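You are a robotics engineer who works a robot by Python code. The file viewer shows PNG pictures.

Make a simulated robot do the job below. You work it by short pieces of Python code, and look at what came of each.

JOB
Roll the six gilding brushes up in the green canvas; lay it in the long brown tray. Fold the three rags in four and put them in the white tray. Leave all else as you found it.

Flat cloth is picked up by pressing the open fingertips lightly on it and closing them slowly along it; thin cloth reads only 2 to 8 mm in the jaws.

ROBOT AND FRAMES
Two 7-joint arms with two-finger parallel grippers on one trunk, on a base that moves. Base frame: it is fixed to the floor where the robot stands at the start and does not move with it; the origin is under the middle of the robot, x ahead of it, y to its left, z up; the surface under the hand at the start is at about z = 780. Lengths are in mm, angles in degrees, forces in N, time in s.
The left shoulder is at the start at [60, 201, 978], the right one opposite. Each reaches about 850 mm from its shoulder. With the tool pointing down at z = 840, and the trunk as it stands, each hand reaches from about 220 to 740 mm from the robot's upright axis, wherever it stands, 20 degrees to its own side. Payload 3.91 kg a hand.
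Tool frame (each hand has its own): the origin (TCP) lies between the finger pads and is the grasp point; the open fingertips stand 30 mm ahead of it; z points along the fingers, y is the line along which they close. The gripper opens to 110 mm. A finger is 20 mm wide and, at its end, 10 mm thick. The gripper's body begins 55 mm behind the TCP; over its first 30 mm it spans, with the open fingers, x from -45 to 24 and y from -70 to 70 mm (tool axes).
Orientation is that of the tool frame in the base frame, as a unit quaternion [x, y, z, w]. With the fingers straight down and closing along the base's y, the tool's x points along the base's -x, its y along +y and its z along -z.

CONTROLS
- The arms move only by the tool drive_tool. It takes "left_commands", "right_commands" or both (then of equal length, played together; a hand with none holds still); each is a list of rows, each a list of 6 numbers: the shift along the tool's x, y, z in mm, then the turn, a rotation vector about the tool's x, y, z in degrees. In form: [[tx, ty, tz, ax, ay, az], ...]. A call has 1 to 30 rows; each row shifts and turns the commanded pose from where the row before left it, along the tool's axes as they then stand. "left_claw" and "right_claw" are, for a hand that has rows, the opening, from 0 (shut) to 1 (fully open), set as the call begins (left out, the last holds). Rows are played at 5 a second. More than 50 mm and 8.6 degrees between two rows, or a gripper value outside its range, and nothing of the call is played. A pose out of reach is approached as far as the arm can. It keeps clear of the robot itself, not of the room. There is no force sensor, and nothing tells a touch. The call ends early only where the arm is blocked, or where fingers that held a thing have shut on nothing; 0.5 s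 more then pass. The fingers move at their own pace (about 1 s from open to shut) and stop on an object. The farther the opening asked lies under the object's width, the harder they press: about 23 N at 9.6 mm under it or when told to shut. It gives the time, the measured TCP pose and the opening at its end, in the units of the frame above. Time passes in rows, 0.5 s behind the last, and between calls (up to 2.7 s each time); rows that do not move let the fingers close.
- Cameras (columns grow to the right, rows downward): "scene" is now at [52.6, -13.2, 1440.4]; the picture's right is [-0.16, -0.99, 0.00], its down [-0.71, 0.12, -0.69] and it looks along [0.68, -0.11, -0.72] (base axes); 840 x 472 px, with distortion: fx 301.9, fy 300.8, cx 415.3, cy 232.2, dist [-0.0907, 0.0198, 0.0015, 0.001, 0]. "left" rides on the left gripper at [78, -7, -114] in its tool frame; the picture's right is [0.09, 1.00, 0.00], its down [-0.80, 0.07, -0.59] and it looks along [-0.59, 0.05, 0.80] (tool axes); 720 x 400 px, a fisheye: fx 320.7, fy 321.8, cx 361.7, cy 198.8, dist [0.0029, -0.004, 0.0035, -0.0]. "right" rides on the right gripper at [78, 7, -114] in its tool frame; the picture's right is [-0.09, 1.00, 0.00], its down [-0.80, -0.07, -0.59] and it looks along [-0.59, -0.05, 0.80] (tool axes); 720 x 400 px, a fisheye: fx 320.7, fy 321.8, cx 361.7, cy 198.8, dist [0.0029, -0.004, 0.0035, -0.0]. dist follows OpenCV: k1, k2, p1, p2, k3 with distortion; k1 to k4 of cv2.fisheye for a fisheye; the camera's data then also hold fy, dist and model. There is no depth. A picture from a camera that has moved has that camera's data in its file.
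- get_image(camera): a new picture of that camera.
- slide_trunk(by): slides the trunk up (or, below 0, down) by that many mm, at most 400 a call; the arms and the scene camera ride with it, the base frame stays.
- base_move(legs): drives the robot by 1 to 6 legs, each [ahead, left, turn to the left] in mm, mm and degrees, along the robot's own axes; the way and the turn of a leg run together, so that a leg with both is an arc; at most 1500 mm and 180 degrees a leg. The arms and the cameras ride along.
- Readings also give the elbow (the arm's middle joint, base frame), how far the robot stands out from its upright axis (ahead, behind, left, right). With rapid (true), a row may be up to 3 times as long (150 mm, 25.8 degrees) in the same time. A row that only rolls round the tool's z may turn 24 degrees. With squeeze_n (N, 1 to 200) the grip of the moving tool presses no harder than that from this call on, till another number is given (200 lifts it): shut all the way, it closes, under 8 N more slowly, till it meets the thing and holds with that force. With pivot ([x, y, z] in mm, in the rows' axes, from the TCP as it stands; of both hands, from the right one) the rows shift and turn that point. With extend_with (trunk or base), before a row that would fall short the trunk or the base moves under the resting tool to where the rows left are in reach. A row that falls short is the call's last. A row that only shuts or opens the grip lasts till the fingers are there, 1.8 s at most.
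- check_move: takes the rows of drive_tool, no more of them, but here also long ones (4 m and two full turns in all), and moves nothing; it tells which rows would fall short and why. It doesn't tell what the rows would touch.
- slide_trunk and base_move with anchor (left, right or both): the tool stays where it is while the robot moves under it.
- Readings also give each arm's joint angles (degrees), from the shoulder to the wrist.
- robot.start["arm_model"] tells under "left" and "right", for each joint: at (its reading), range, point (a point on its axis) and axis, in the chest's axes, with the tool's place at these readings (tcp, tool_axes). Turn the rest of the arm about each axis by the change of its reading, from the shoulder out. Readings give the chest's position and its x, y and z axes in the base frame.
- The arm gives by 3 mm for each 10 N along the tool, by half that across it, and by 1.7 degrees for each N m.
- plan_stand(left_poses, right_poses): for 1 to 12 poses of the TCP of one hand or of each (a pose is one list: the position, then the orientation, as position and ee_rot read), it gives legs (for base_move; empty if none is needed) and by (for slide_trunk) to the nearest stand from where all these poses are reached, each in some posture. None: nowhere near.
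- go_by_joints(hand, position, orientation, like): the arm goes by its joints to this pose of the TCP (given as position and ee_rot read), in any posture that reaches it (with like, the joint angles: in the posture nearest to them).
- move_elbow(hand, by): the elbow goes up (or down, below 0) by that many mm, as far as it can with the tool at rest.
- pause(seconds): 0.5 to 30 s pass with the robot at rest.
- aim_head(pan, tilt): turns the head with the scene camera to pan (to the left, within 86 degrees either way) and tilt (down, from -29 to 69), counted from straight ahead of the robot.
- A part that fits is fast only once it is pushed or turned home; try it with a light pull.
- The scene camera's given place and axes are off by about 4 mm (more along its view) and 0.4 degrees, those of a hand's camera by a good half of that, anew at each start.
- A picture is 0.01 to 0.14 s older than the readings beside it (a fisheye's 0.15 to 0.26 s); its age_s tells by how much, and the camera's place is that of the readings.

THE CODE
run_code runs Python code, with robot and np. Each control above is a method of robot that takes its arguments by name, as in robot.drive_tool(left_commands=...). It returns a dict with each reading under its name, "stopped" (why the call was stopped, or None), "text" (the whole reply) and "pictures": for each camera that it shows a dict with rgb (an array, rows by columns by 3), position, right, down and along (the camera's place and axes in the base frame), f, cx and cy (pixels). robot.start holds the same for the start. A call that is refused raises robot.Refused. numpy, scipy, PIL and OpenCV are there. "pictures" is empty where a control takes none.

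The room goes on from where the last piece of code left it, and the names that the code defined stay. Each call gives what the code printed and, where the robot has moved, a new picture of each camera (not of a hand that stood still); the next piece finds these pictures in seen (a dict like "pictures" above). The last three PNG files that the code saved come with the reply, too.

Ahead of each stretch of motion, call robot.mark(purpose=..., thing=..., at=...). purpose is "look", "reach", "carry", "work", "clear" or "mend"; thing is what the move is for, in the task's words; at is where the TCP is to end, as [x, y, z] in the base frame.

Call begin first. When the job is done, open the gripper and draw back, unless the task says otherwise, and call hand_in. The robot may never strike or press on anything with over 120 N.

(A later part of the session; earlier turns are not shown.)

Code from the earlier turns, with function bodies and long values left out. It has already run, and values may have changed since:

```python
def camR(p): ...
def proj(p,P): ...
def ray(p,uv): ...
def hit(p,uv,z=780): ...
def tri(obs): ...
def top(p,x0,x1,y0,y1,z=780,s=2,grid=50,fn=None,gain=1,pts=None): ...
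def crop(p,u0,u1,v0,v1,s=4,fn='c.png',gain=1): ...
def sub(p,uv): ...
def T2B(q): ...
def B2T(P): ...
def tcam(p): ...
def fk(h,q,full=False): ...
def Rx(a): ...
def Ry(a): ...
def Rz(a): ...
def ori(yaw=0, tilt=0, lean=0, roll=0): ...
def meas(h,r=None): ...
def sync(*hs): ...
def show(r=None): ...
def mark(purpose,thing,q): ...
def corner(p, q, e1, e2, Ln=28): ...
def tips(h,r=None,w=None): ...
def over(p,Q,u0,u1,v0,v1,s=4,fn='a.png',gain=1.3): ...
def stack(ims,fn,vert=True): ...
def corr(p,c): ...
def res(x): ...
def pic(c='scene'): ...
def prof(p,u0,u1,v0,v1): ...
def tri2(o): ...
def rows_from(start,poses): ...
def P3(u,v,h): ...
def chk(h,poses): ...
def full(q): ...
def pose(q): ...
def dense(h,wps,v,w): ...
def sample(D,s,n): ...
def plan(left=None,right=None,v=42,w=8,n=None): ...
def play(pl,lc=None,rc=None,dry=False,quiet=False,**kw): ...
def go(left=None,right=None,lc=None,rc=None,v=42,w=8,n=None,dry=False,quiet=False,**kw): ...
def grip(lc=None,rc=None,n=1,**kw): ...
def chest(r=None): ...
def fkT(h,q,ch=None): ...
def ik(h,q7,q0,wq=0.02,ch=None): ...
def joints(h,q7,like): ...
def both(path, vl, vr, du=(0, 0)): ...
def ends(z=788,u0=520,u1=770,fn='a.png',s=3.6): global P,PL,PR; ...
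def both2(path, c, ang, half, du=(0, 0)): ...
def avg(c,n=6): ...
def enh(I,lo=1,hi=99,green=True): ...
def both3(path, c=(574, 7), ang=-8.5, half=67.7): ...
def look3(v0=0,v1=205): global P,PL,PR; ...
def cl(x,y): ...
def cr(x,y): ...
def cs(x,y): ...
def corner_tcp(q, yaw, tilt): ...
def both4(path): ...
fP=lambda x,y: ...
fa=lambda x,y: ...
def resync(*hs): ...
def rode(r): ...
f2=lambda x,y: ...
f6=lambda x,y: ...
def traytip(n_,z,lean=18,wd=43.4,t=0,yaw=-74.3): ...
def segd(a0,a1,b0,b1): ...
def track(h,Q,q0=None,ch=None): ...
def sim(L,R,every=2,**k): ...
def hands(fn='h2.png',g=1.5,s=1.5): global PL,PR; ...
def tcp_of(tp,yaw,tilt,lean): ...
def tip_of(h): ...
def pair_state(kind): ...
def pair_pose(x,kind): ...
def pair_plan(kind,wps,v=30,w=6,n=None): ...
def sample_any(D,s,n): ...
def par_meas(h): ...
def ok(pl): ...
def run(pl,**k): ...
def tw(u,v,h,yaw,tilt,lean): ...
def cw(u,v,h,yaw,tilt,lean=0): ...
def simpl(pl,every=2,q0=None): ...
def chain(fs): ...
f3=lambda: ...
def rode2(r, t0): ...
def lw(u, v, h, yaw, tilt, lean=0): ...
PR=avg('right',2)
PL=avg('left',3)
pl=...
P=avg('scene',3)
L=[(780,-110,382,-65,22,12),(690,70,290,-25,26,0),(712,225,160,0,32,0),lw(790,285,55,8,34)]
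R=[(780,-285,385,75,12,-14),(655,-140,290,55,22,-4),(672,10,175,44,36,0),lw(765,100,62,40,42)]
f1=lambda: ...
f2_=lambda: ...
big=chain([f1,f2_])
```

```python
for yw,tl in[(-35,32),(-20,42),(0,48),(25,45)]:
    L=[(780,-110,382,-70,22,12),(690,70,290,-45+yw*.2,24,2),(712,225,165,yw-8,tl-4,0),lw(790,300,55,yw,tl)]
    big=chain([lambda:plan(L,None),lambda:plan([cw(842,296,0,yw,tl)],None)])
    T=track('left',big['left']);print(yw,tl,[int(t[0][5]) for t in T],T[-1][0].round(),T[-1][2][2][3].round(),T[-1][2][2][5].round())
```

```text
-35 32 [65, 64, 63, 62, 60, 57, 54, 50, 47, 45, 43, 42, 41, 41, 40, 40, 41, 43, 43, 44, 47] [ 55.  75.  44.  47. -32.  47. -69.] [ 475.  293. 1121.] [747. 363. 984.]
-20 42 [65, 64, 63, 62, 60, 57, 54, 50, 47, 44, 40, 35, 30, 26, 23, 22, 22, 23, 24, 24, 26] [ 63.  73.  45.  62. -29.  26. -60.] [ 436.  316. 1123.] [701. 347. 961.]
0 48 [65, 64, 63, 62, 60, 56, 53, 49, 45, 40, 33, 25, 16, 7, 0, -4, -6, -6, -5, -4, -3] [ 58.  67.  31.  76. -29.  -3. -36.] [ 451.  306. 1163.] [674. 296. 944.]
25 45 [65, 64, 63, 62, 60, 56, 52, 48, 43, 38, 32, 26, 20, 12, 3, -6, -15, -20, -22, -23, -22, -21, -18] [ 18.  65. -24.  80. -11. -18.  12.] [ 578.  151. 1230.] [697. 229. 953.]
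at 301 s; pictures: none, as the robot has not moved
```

```python
L=[(780,-110,382,-70,22,12),(690,70,290,-50,25,2),(712,240,165,-36,31,0),lw(795,318,50,-30,34)]
R=[(780,-285,385,75,12,-14),(655,-140,290,55,22,-4),(672,10,175,44,36,0),lw(772,105,55,40,42)]
mark('reach','grey rag',(820,310,30))
run(plan(L,R),lc=32,rc=32)
PL=avg('left',4);PR=avg('right',4)
stack([crop(PL,100,620,0,260,2.4,None,1.8),crop(PR,100,620,0,260,2.4,None,1.8)],'h2.png')
stack([top(PL,770,1000,80,360,z=781,s=2.8,grid=20,gain=1.8),top(PR,770,1000,80,360,z=781,s=2.8,grid=20,gain=1.8)],'g.png',vert=False)
```

```text
left [780.6 327.2  81.4] err [0.2 0.8 1.3] [-0.3 -0.2  0.1] w 32.3 q [66.0, 63.1, 45.8, 64.8, -29.3, 41.2, -65.0] elb [ 409.  323. 1178.]
right [755.5  93.1  82.8] err [-1.1  1.  -0.8] [-0.3 -0.2  0.4] w 32.0 q [-27.6, 88.5, 26.5, 65.0, -107.3, 29.8, 74.4] elb [ 583. -247. 1191.]
t 305.9 stopped None chest [ 226. -186. 1128.] [191.2, -219.3, -8.7] [590.0, 290.0, 640.0, 290.0]
at 306 s; pictures: scene, right, left, h2.png, g.png
```

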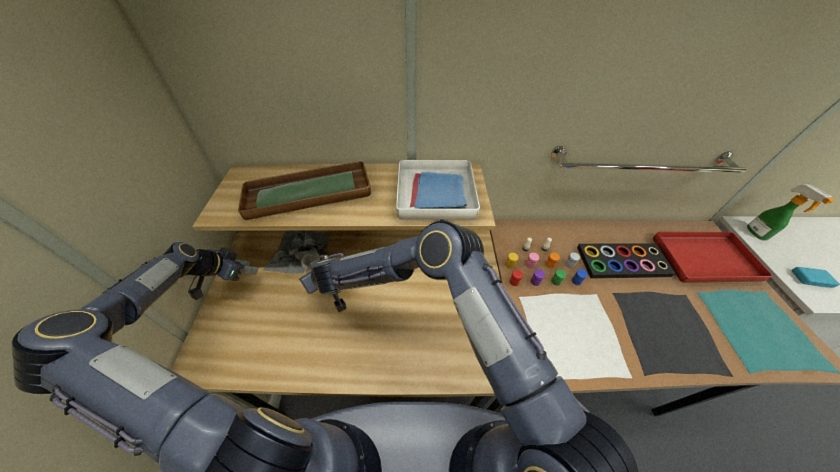

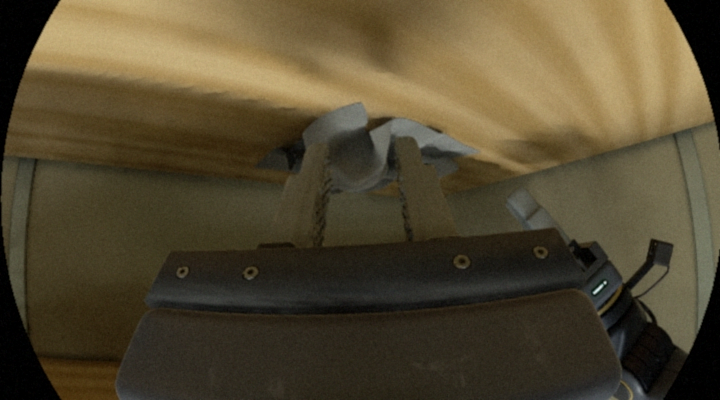

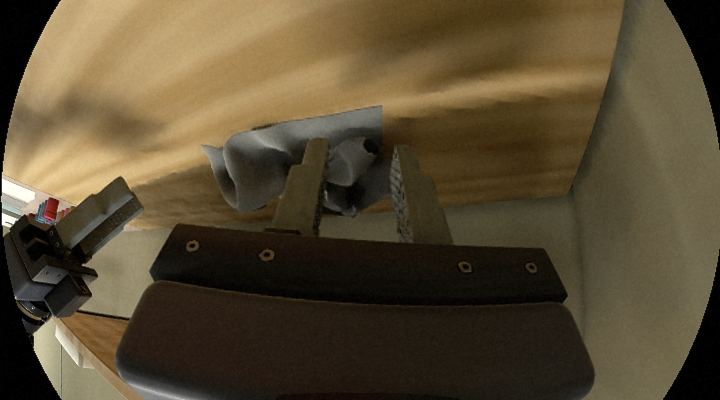

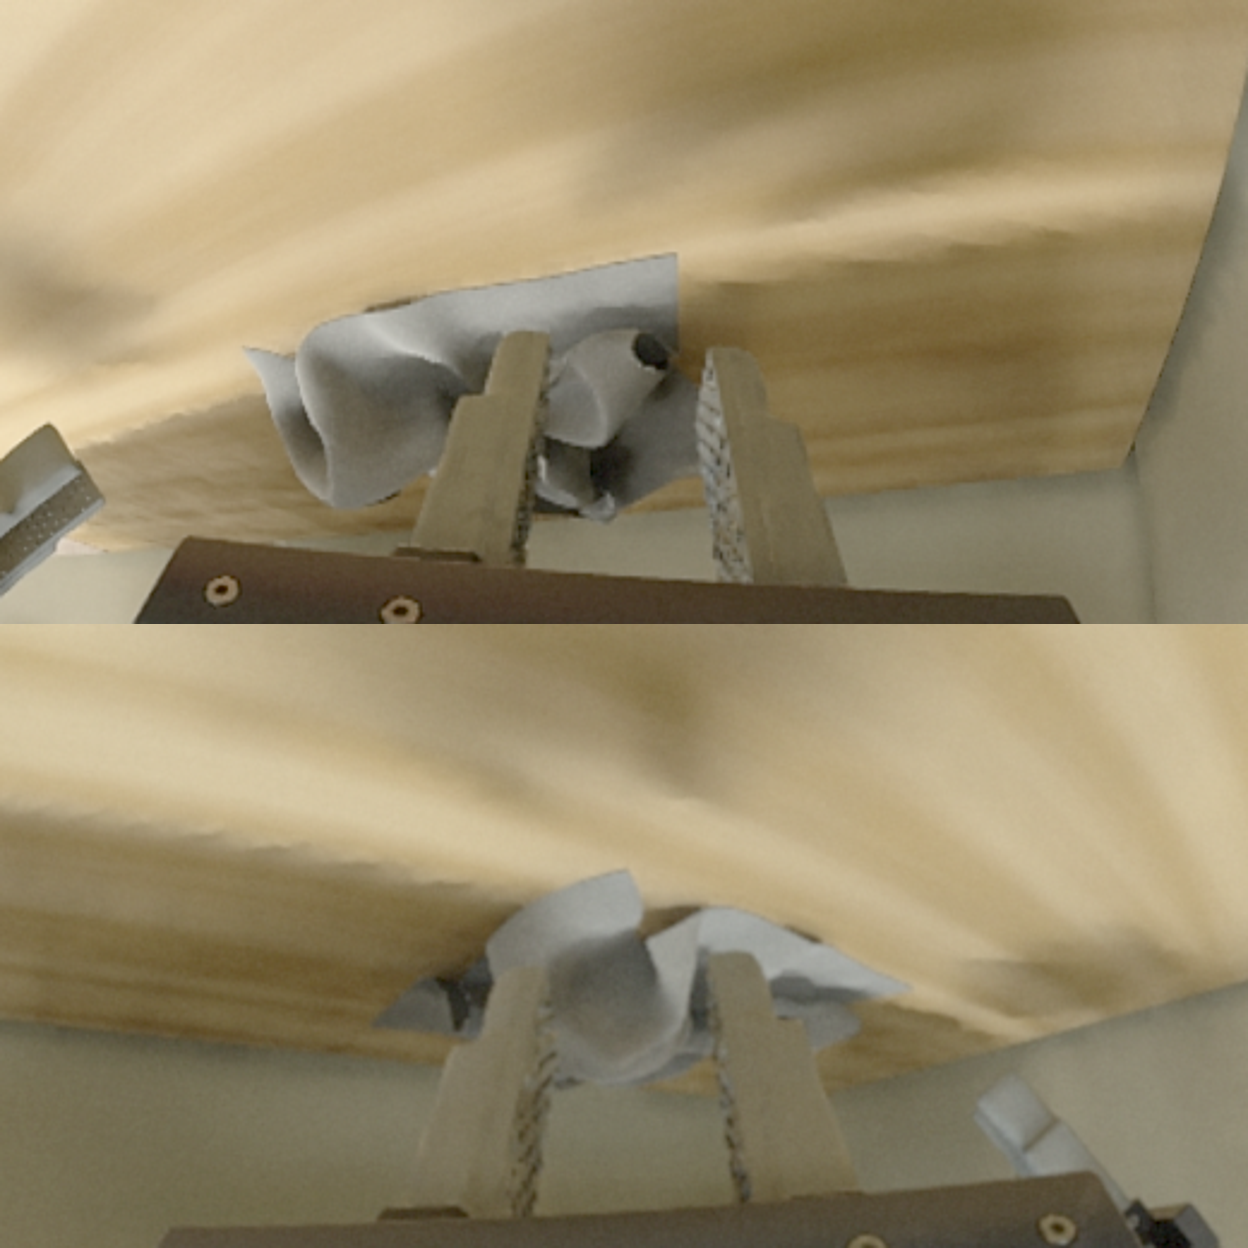

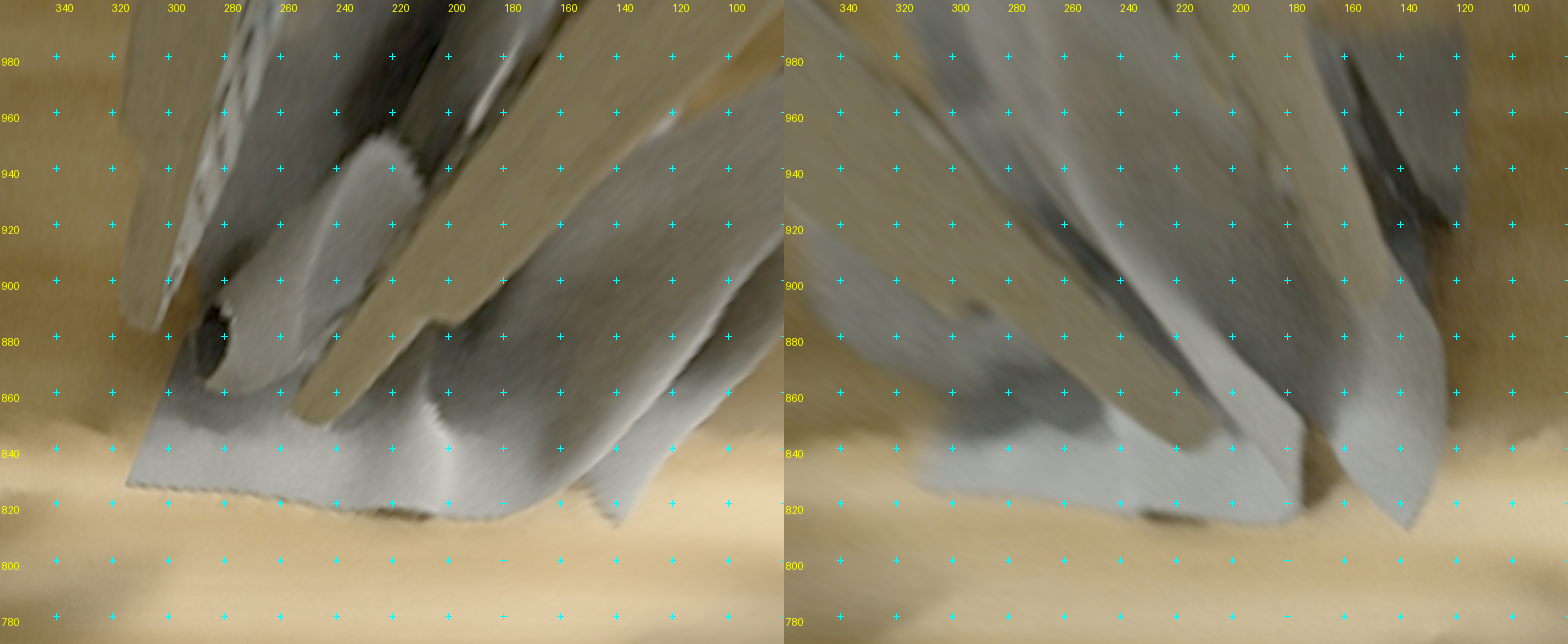

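```python
L=[cw(828,290,22,-26,34),cw(840,284,-2.4,-25,34)]
R=[cw(818,134,24,26,42),cw(833,141.5,-1.8,22,42)]
pl=plan(L,R,v=20);simpl(pl,2)
run(pl,lc=30,rc=14)
hands(g=1.8)
```

```text
0 l q[64, 63, 45, 65, -30, 40, -63] e0 elb[418, 323, 1176] wr[687, 377, 1028] r q[-28, 90, 27, 61, -105, 31, 73] e0 elb[582, -238, 1182] wr[656, 14, 1014] gap 223
2 l q[61, 65, 42, 64, -31, 36, -59] e0 elb[437, 315, 1170] wr[705, 355, 1016] r q[-32, 98, 29, 47, -99, 35, 69] e0 elb[569, -208, 1147] wr[672, 47, 1000] gap 186
4 l q[57, 68, 40, 61, -31, 34, -56] e0 elb[456, 306, 1155] wr[721, 341, 995] r q[-36, 108, 33, 27, -94, 38, 61] e0 elb[546, -177, 1098] wr[687, 75, 978] gap 160
6 l q[56, 71, 39, 59, -32, 33, -56] e0 elb[464, 302, 1141] wr[728, 336, 978] r q[-41, 117, 39, 8, -88, 39, 50] e0 elb[513, -151, 1053] wr[694, 85, 959] gap 152
left [831.7 288.1  31.3] err [-0.2  0.3  3.6] [-0.3 -0.3  0.2] w 29.2 q [56.4, 70.3, 39.5, 59.0, -30.9, 33.1, -56.7] elb [ 462.  300. 1145.]
right [821.  139.1  30.7] err [0.1 2.5 3.9] [-0.1 -0.3  0.5] w 13.8 q [-41.5, 116.7, 36.9, 7.1, -85.9, 39.2, 48.9] elb [ 510. -151. 1055.]
t 307.7 stopped None chest [ 225. -186. 1129.] [191.2, -219.3, -8.7] [640.0, 290.0, 590.0, 300.0]
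at 308 s; pictures: scene, right, left, h2.png
```

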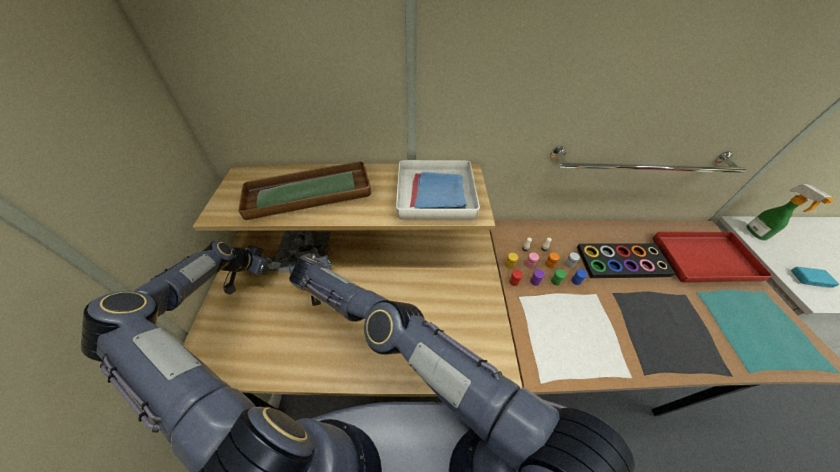

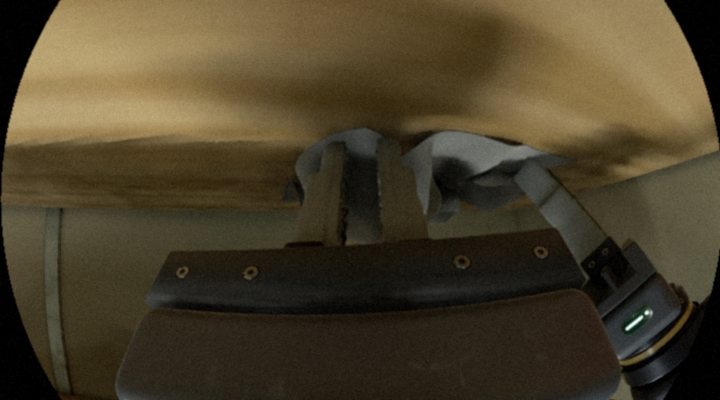

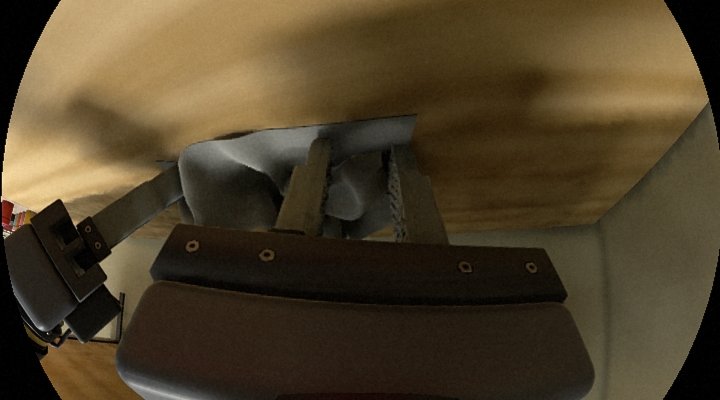

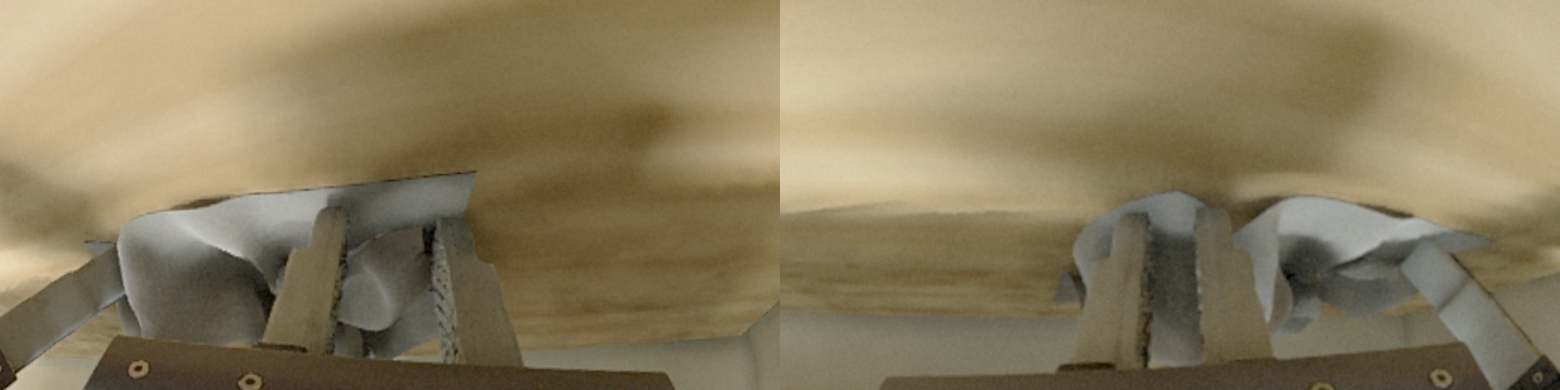

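```python
mark('work','grey rag',(660,120,30))
L=[cw(790,277,-1.8,-20,31),cw(730,255,-1.6,-13,25),cw(655,222,-1.5,-8,16)]
R=[cw(785,103,-0.8,36,37),cw(732,55,-0.8,49,29),cw(665,17,-1.0,54,18)]
pl=plan(L,R,v=18);simpl(pl,3)
run(pl)
hands(g=1.5)
P=avg('scene',4);top(P,600,1000,-80,380,z=782,s=2,grid=50,gain=1.6,fn='g.png')
```

```text
0 l q[57, 69, 38, 61, -31, 31, -55] e0 elb[459, 304, 1149] wr[719, 333, 979] r q[-37, 111, 33, 21, -90, 37, 57] e0 elb[536, -171, 1079] wr[690, 74, 961] gap 157
3 l q[57, 61, 30, 76, -32, 22, -45] e0 elb[446, 305, 1194] wr[678, 311, 986] r q[-28, 99, 29, 49, -95, 32, 60] e0 elb[578, -225, 1133] wr[676, 24, 973] gap 181
6 l q[52, 54, 18, 88, -31, 13, -33] e0 elb[455, 284, 1242] wr[645, 279, 994] r q[-21, 93, 31, 63, -91, 32, 48] e0 elb[597, -268, 1156] wr[668, -17, 985] gap 198
9 l q[44, 49, 7, 98, -29, 9, -25] e0 elb[470, 256, 1277] wr[618, 250, 1002] r q[-19, 89, 32, 72, -87, 36, 41] e0 elb[603, -289, 1171] wr[648, -34, 997] gap 206
12 l q[37, 47, -1, 104, -28, 7, -21] e0 elb[481, 233, 1296] wr[600, 230, 1007] r q[-19, 88, 33, 77, -83, 41, 40] e0 elb[602, -291, 1181] wr[628, -34, 1005] gap 205
left [657.6 222.7  32.6] err [1.8 0.9 2.7] [-0.2 -0.5  0. ] w 29.2 q [38.5, 45.9, 0.4, 104.3, -29.0, 6.9, -20.8] elb [ 476.  234. 1297.]
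right [665.3  19.1  33.3] err [0.5 2.4 2.9] [ 0.1 -0.7  0. ] w 13.8 q [-19.3, 87.1, 33.0, 77.4, -84.6, 41.3, 40.8] elb [ 601. -292. 1182.]
t 310.8 stopped None chest [ 225. -186. 1128.] [191.2, -219.3, -8.7] [490.0, 290.0, 500.0, 290.0]
at 311 s; pictures: scene, right, left, h2.png, g.png
```

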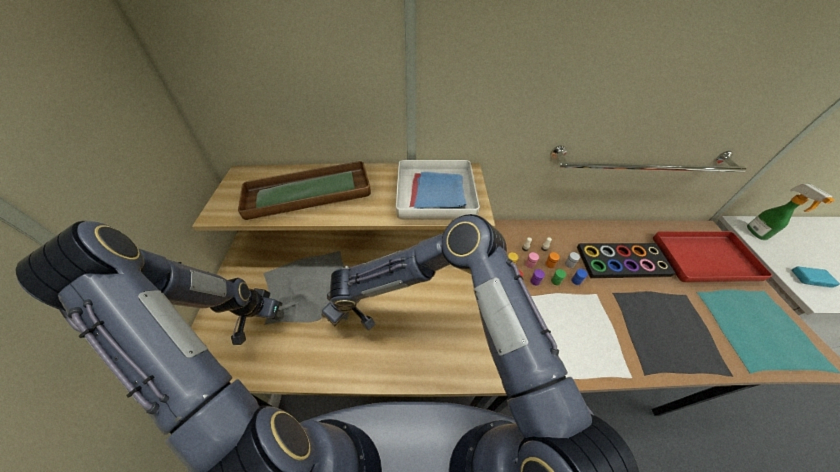

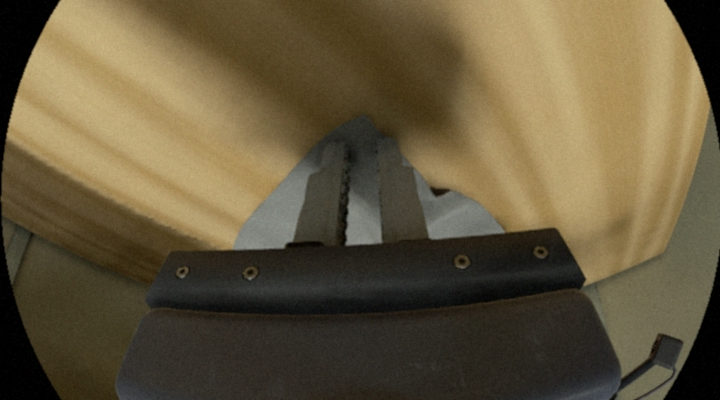

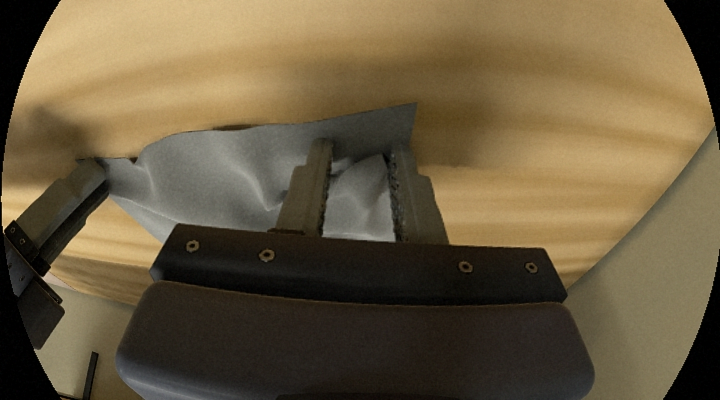

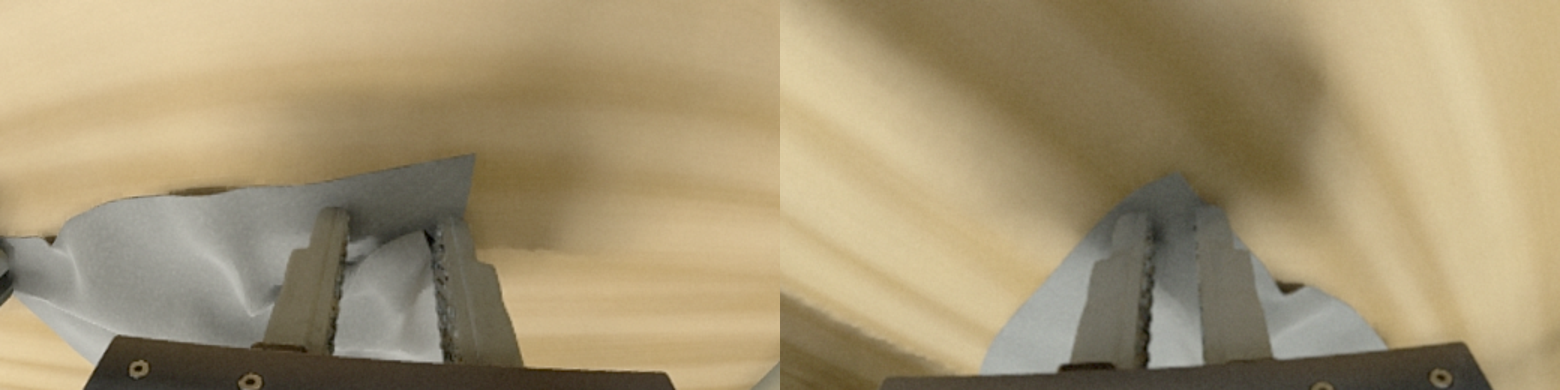

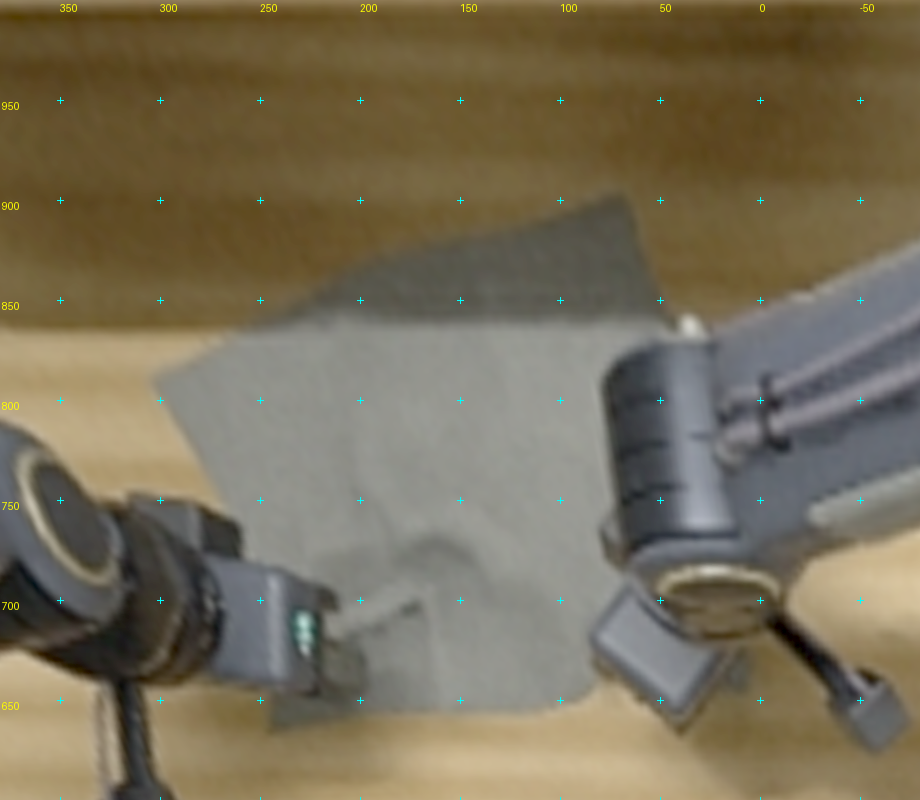

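```python
PL=avg('left',5);PR=avg('right',4)
stack([crop(PL,230,470,80,250,5,None,2.0)],'h2.png')
stack([top(PL,610,780,-20,290,z=781,s=3,grid=20,gain=1.9),top(PR,610,780,-60,250,z=781,s=3,grid=20,gain=1.9)],'g.png')
```

```text
at 311 s; pictures: h2.png, g.png
```

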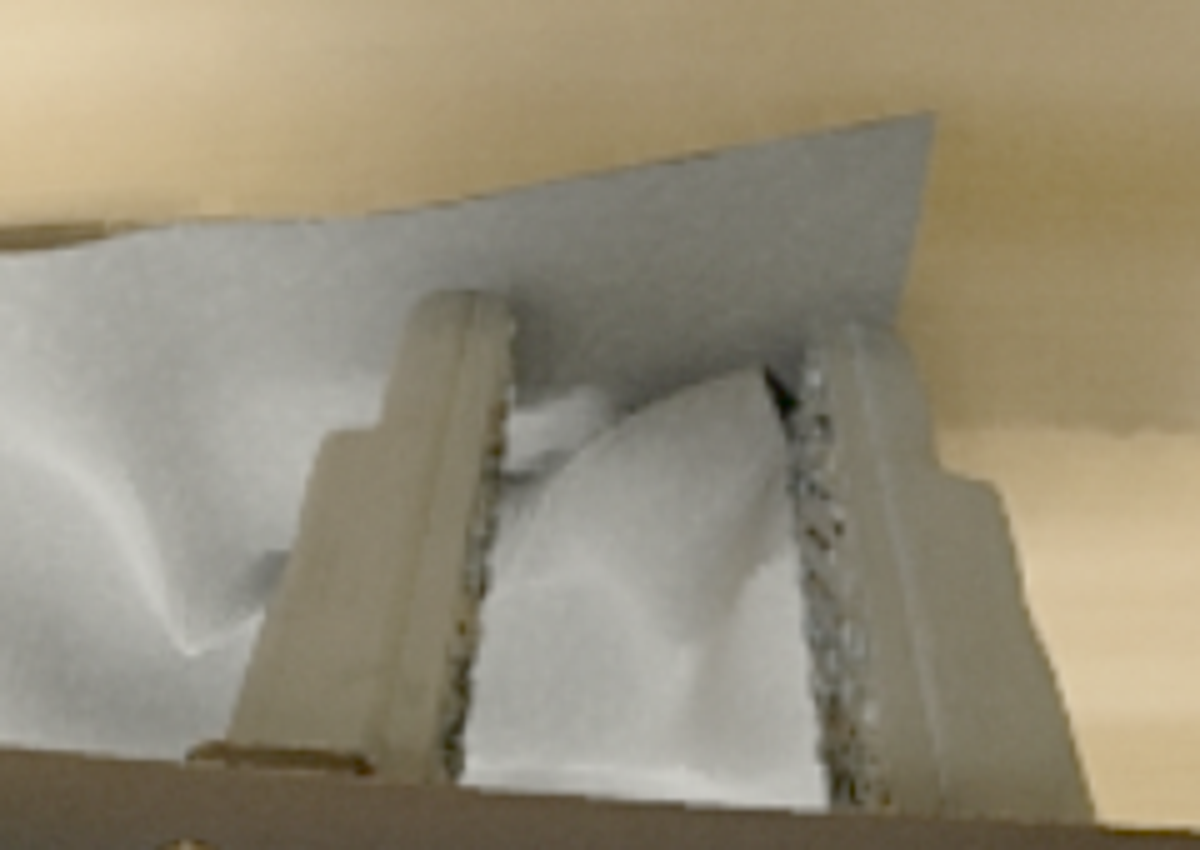

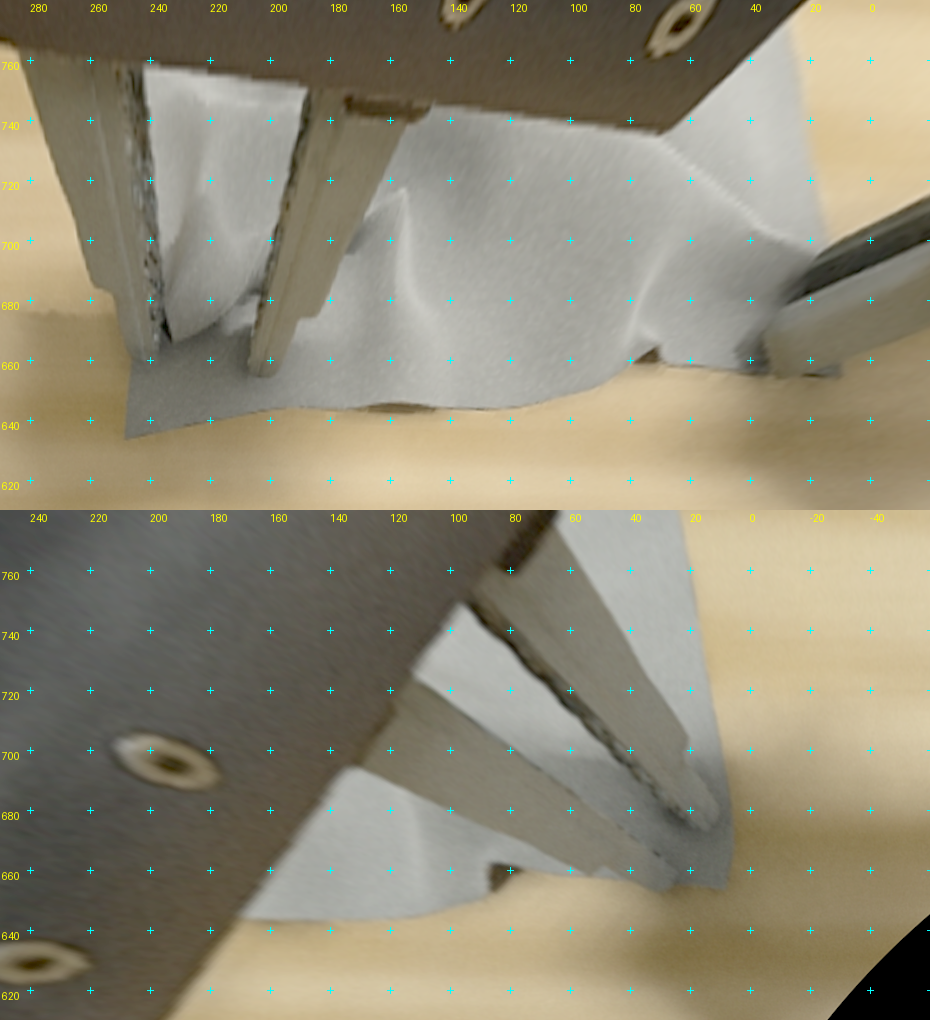

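```python
run(plan([cw(648,227,22,-8,16)],None,n=3))
PL=avg('left',4);P=avg('scene',4)
stack([top(PL,590,780,-20,300,z=781,s=2.6,grid=20,gain=1.9),top(P,600,930,-20,340,z=781,s=2,grid=50,gain=1.6)],'g.png',vert=False)
```

```text
left [649.2 226.7  53.9] err [ 0.4 -0.2  0.5] [-0.4 -0.1 -0. ] w 29.2 q [40.3, 41.9, 2.4, 106.4, -28.8, 9.4, -21.8] elb [ 458.  236. 1315.]
right [665.3  19.1  33.3] err [0.5 2.4 2.9] [ 0.1 -0.5 -0. ] w 13.8 q [-19.3, 87.1, 33.1, 77.4, -84.5, 41.4, 40.7] elb [ 601. -293. 1182.]
t 311.9 stopped None chest [ 225. -186. 1128.] [191.2, -219.3, -8.7] [490.0, 290.0, 500.0, 290.0]
at 312 s; pictures: scene, left, g.png
```

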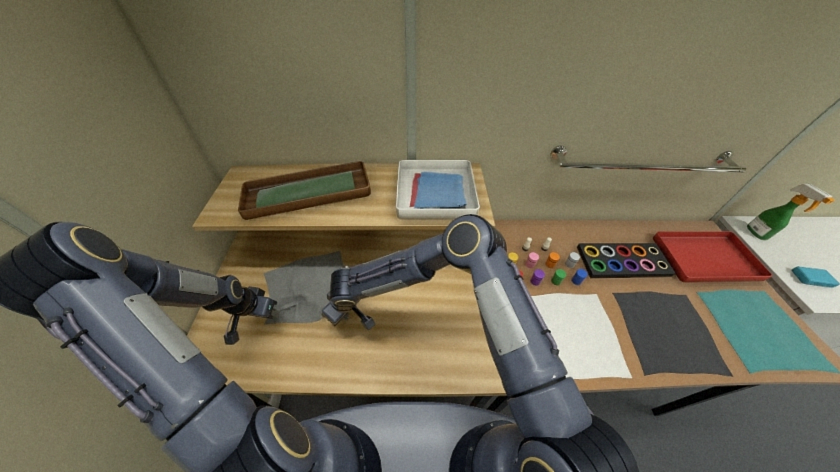

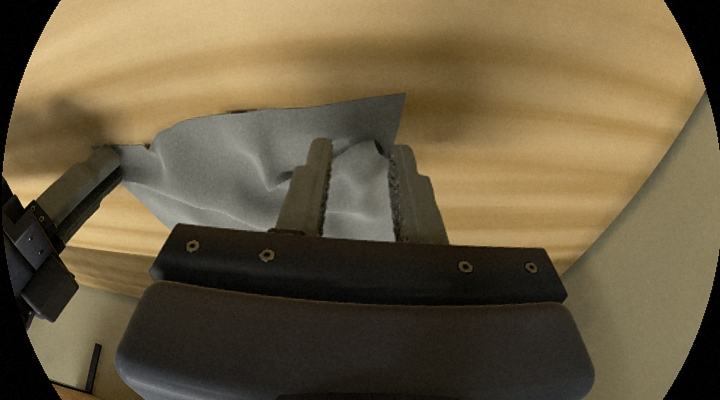

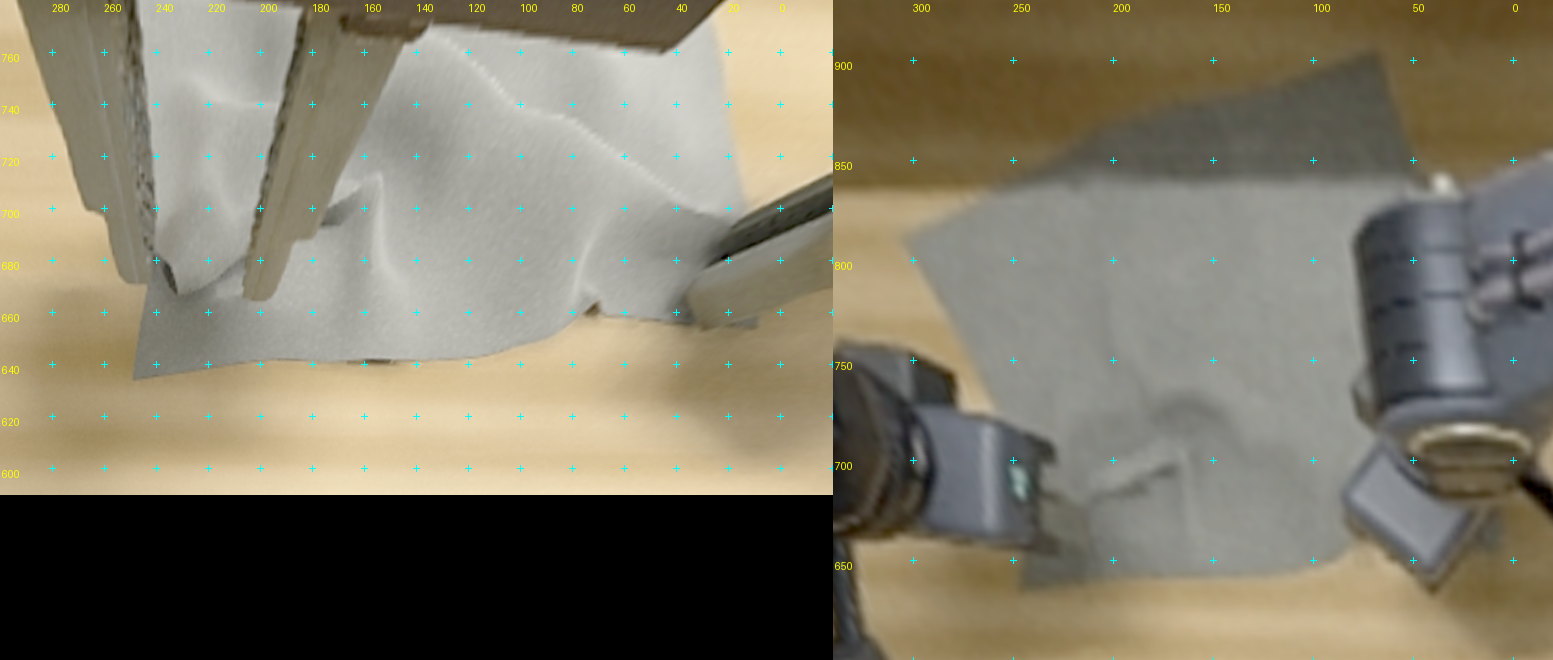

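```python
run(plan([cw(643,232,10,-8,17),cw(643,232,-1.7,-8,17)],None,n=4),lc=10)
L=[cw(605,218,-1.6,0,15),cw(555,192,-1.5,10,12)]
R=[cw(655,4,-1.0,57,17),cw(632,-17,-1.0,62,15)]
pl=plan(L,R,v=14);simpl(pl,3);run(pl)
PL=avg('left',4);P=avg('scene',4)
stack([top(PL,520,760,-60,260,z=781,s=2.6,grid=20,gain=1.7),top(P,520,930,-60,340,z=781,s=1.8,grid=50,gain=1.6)],'g.png',vert=False)
```

```text
left [643.4 231.6  32.5] err [ 0.1 -0.4  2.8] [-0.2 -0.2 -0. ] w 10.0 q [42.1, 44.9, 1.8, 106.0, -29.6, 5.5, -22.8] elb [ 462.  244. 1298.]
right [665.   18.9  33.3] err [0.2 2.1 2.9] [ 0.1 -0.5 -0. ] w 13.8 q [-19.3, 87.2, 33.0, 77.3, -84.5, 41.4, 40.7] elb [ 601. -293. 1182.]
t 313.0 stopped None chest [ 225. -187. 1128.] [191.2, -219.3, -8.7] [490.0, 290.0, 510.0, 290.0]
0 l q[40, 45, -1, 107, -29, 4, -21] e0 elb[470, 240, 1299] wr[577, 236, 1006] r q[-18, 87, 33, 78, -84, 41, 39] e0 elb[604, -295, 1180] wr[626, -38, 1006] gap 218
3 l q[32, 44, -11, 115, -23, -3, -16] e0 elb[484, 215, 1314] wr[546, 212, 1008] r q[-17, 86, 33, 82, -84, 41, 37] e0 elb[606, -307, 1185] wr[619, -51, 1007] gap 222
6 l q[26, 44, -18, 122, -17, -8, -13] e0 elb[496, 195, 1321] wr[520, 189, 1010] r q[-16, 85, 33, 85, -84, 41, 35] e0 elb[607, -315, 1190] wr[609, -61, 1008] gap 222
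7 l q[26, 44, -18, 123, -16, -9, -12] e0 elb[497, 192, 1322] wr[516, 185, 1010] r q[-16, 84, 33, 86, -84, 41, 35] e0 elb[607, -316, 1191] wr[608, -63, 1008] gap 221
left [558.5 192.3  32.4] err [ 0.6 -0.2  2.6] [ 0.1 -0.5 -0.1] w 10.0 q [25.7, 43.5, -18.4, 123.6, -16.7, -9.8, -11.6] elb [ 495.  191. 1325.]
right [633.2 -13.2  33.2] err [0.6 2.6 2.8] [ 0.3 -0.4  0.3] w 13.8 q [-15.8, 84.3, 33.3, 86.2, -85.3, 41.5, 35.4] elb [ 607. -316. 1192.]
t 315.0 stopped None chest [ 225. -187. 1129.] [191.2, -219.3, -8.7] [460.0, 290.0, 460.0, 290.0]
at 315 s; pictures: scene, right, left, g.png
```

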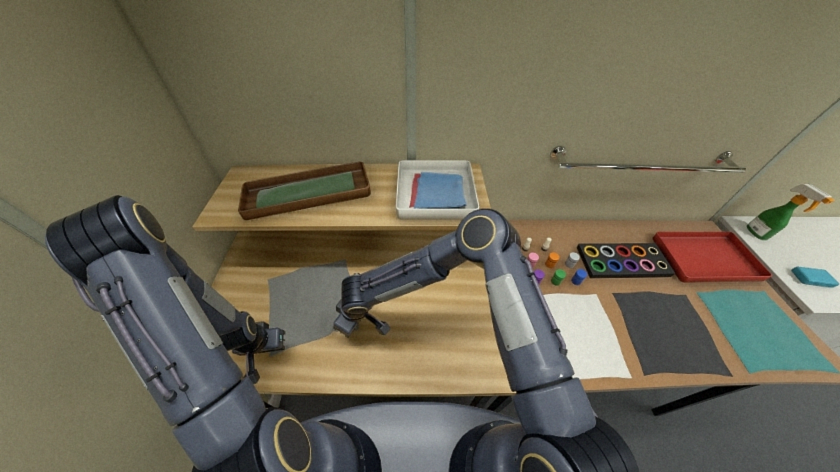

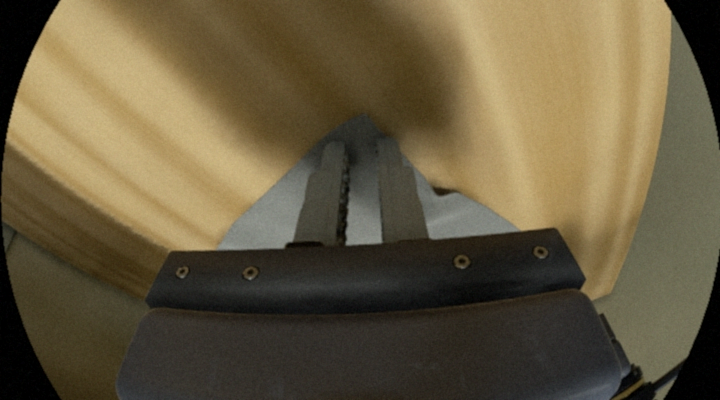

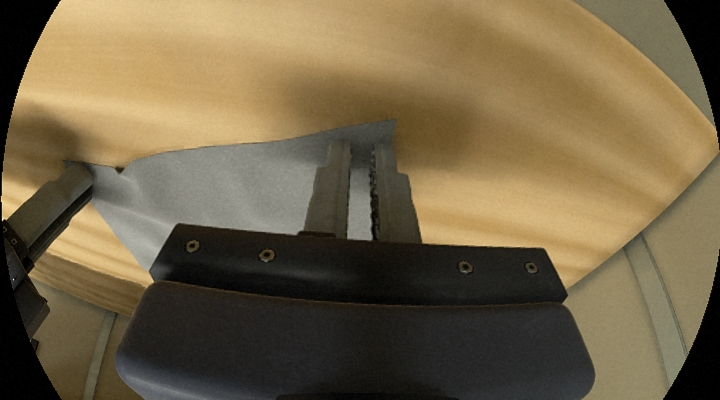

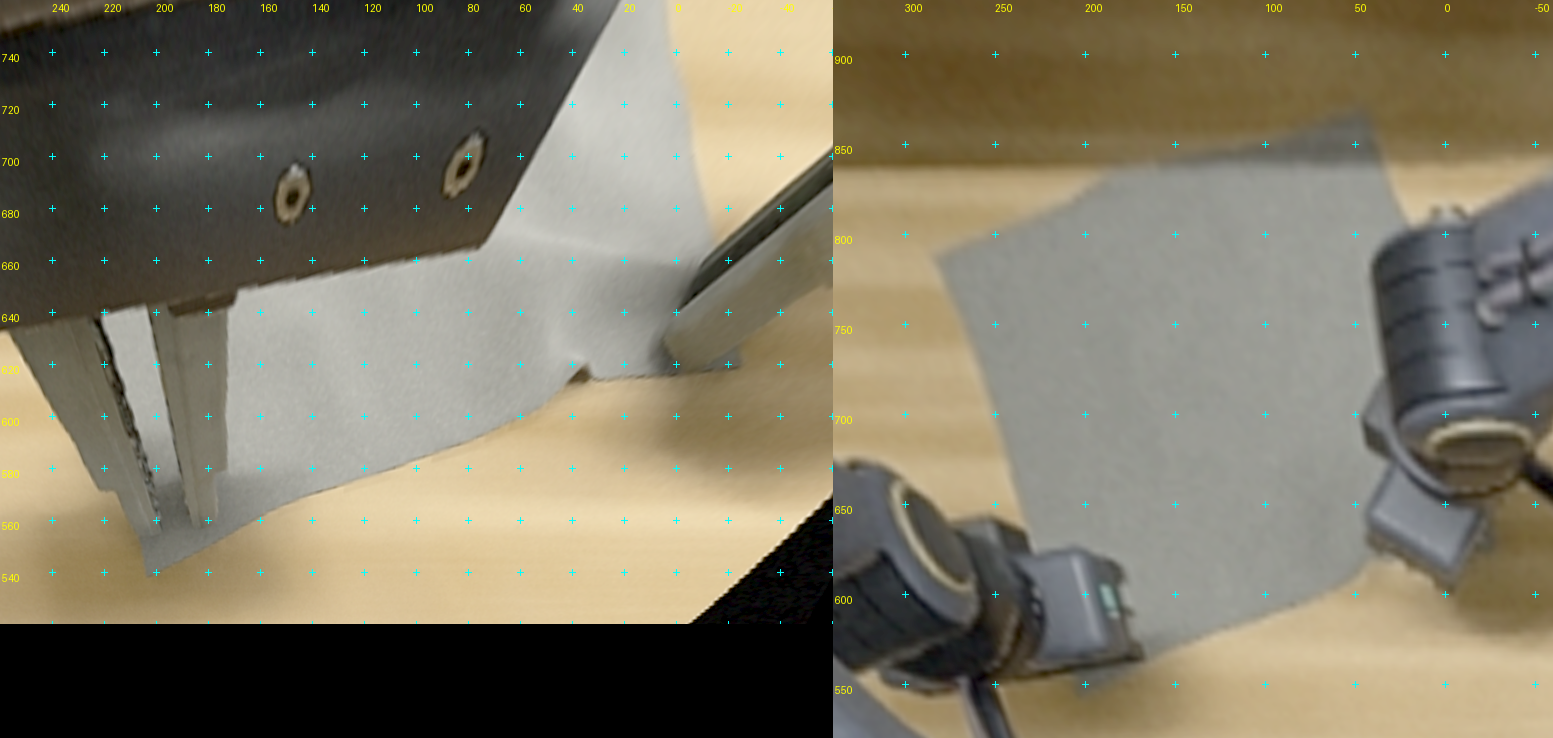

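```python
L=[cw(522,184,-1.5,10,10),cw(490,173,-1.5,10,8)]
R=[cw(598,-38,-1.0,69,14),cw(564,-50,-1.0,70,12)]
run(plan(L,R,v=14))
hands('h1.png')
mark('reach','grey rag',(741,137,30))
L=[cw(492,174,25,10,8),lw(600,185,62,14,9),lw(745,140,58,17,12)]
R=[cw(563,-48,25,68,11),lw(540,0,60,42,5),lw(527,68,58,17,0)]
pl=plan(L,R,v=36);simpl(pl,3);run(pl)
PL=avg('left',4);PR=avg('right',4)
stack([top(PL,450,830,-80,300,z=781,s=2,grid=20,gain=1.5),top(PR,450,830,-80,300,z=781,s=2,grid=20,gain=1.5)],'g.png',vert=False)
```

```text
left [496.2 173.2  32.2] err [ 1.1 -0.7  2.7] [-0.3 -0.4 -0.1] w 10.0 q [25.2, 43.2, -23.2, 132.5, -20.3, -14.8, -10.3] elb [ 494.  189. 1326.]
right [565.5 -44.3  33. ] err [0.5 3.  2.7] [ 0.2 -0.3  0.2] w 13.8 q [-16.5, 80.7, 31.9, 99.7, -90.0, 40.9, 40.2] elb [ 602. -321. 1212.]
t 316.8 stopped None chest [ 225. -187. 1128.] [191.2, -219.3, -8.7] [450.0, 290.0, 460.0, 290.0]
0 l q[23, 39, -24, 133, -20, -11, -10] e0 elb[483, 183, 1343] wr[468, 170, 1032] r q[-16, 79, 33, 100, -87, 43, 39] e0 elb[601, -325, 1221] wr[550, -84, 1029] gap 231
3 l q[15, 34, -23, 123, -15, 6, -5] e0 elb[467, 154, 1375] wr[546, 176, 1074] r q[-24, 77, 37, 96, -77, 52, 55] e0 elb[584, -290, 1245] wr[530, -37, 1071] gap 204
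6 l q[7, 42, -22, 108, -10, 15, 3] e0 elb[508, 126, 1356] wr[637, 159, 1074] r q[-31, 81, 37, 86, -69, 58, 70] e0 elb[569, -245, 1236] wr[523, 19, 1075] gap 169
9 l q[1, 49, -23, 97, -8, 20, 9] e0 elb[539, 93, 1336] wr[698, 126, 1070] r q[-37, 86, 38, 74, -63, 63, 79] e0 elb[554, -208, 1217] wr[527, 68, 1073] gap 153
left [739.  137.9  90.8] err [-0.1 -0.2  1.5] [-0.3 -0.1  0. ] w 10.0 q [0.9, 48.0, -22.8, 97.4, -7.9, 19.2, 8.4] elb [ 536.   93. 1339.]
right [525.2  67.9  86.2] err [-1.8 -0.1 -1.8] [-0.4 -0.3  0.4] w 13.8 q [-37.7, 86.2, 37.2, 74.0, -62.1, 62.1, 78.9] elb [ 550. -205. 1220.]
t 319.7 stopped None chest [ 226. -186. 1128.] [191.2, -219.3, -8.7] [550.0, 290.0, 390.0, 300.0]
at 320 s; pictures: scene, right, left, h1.png, g.png
```

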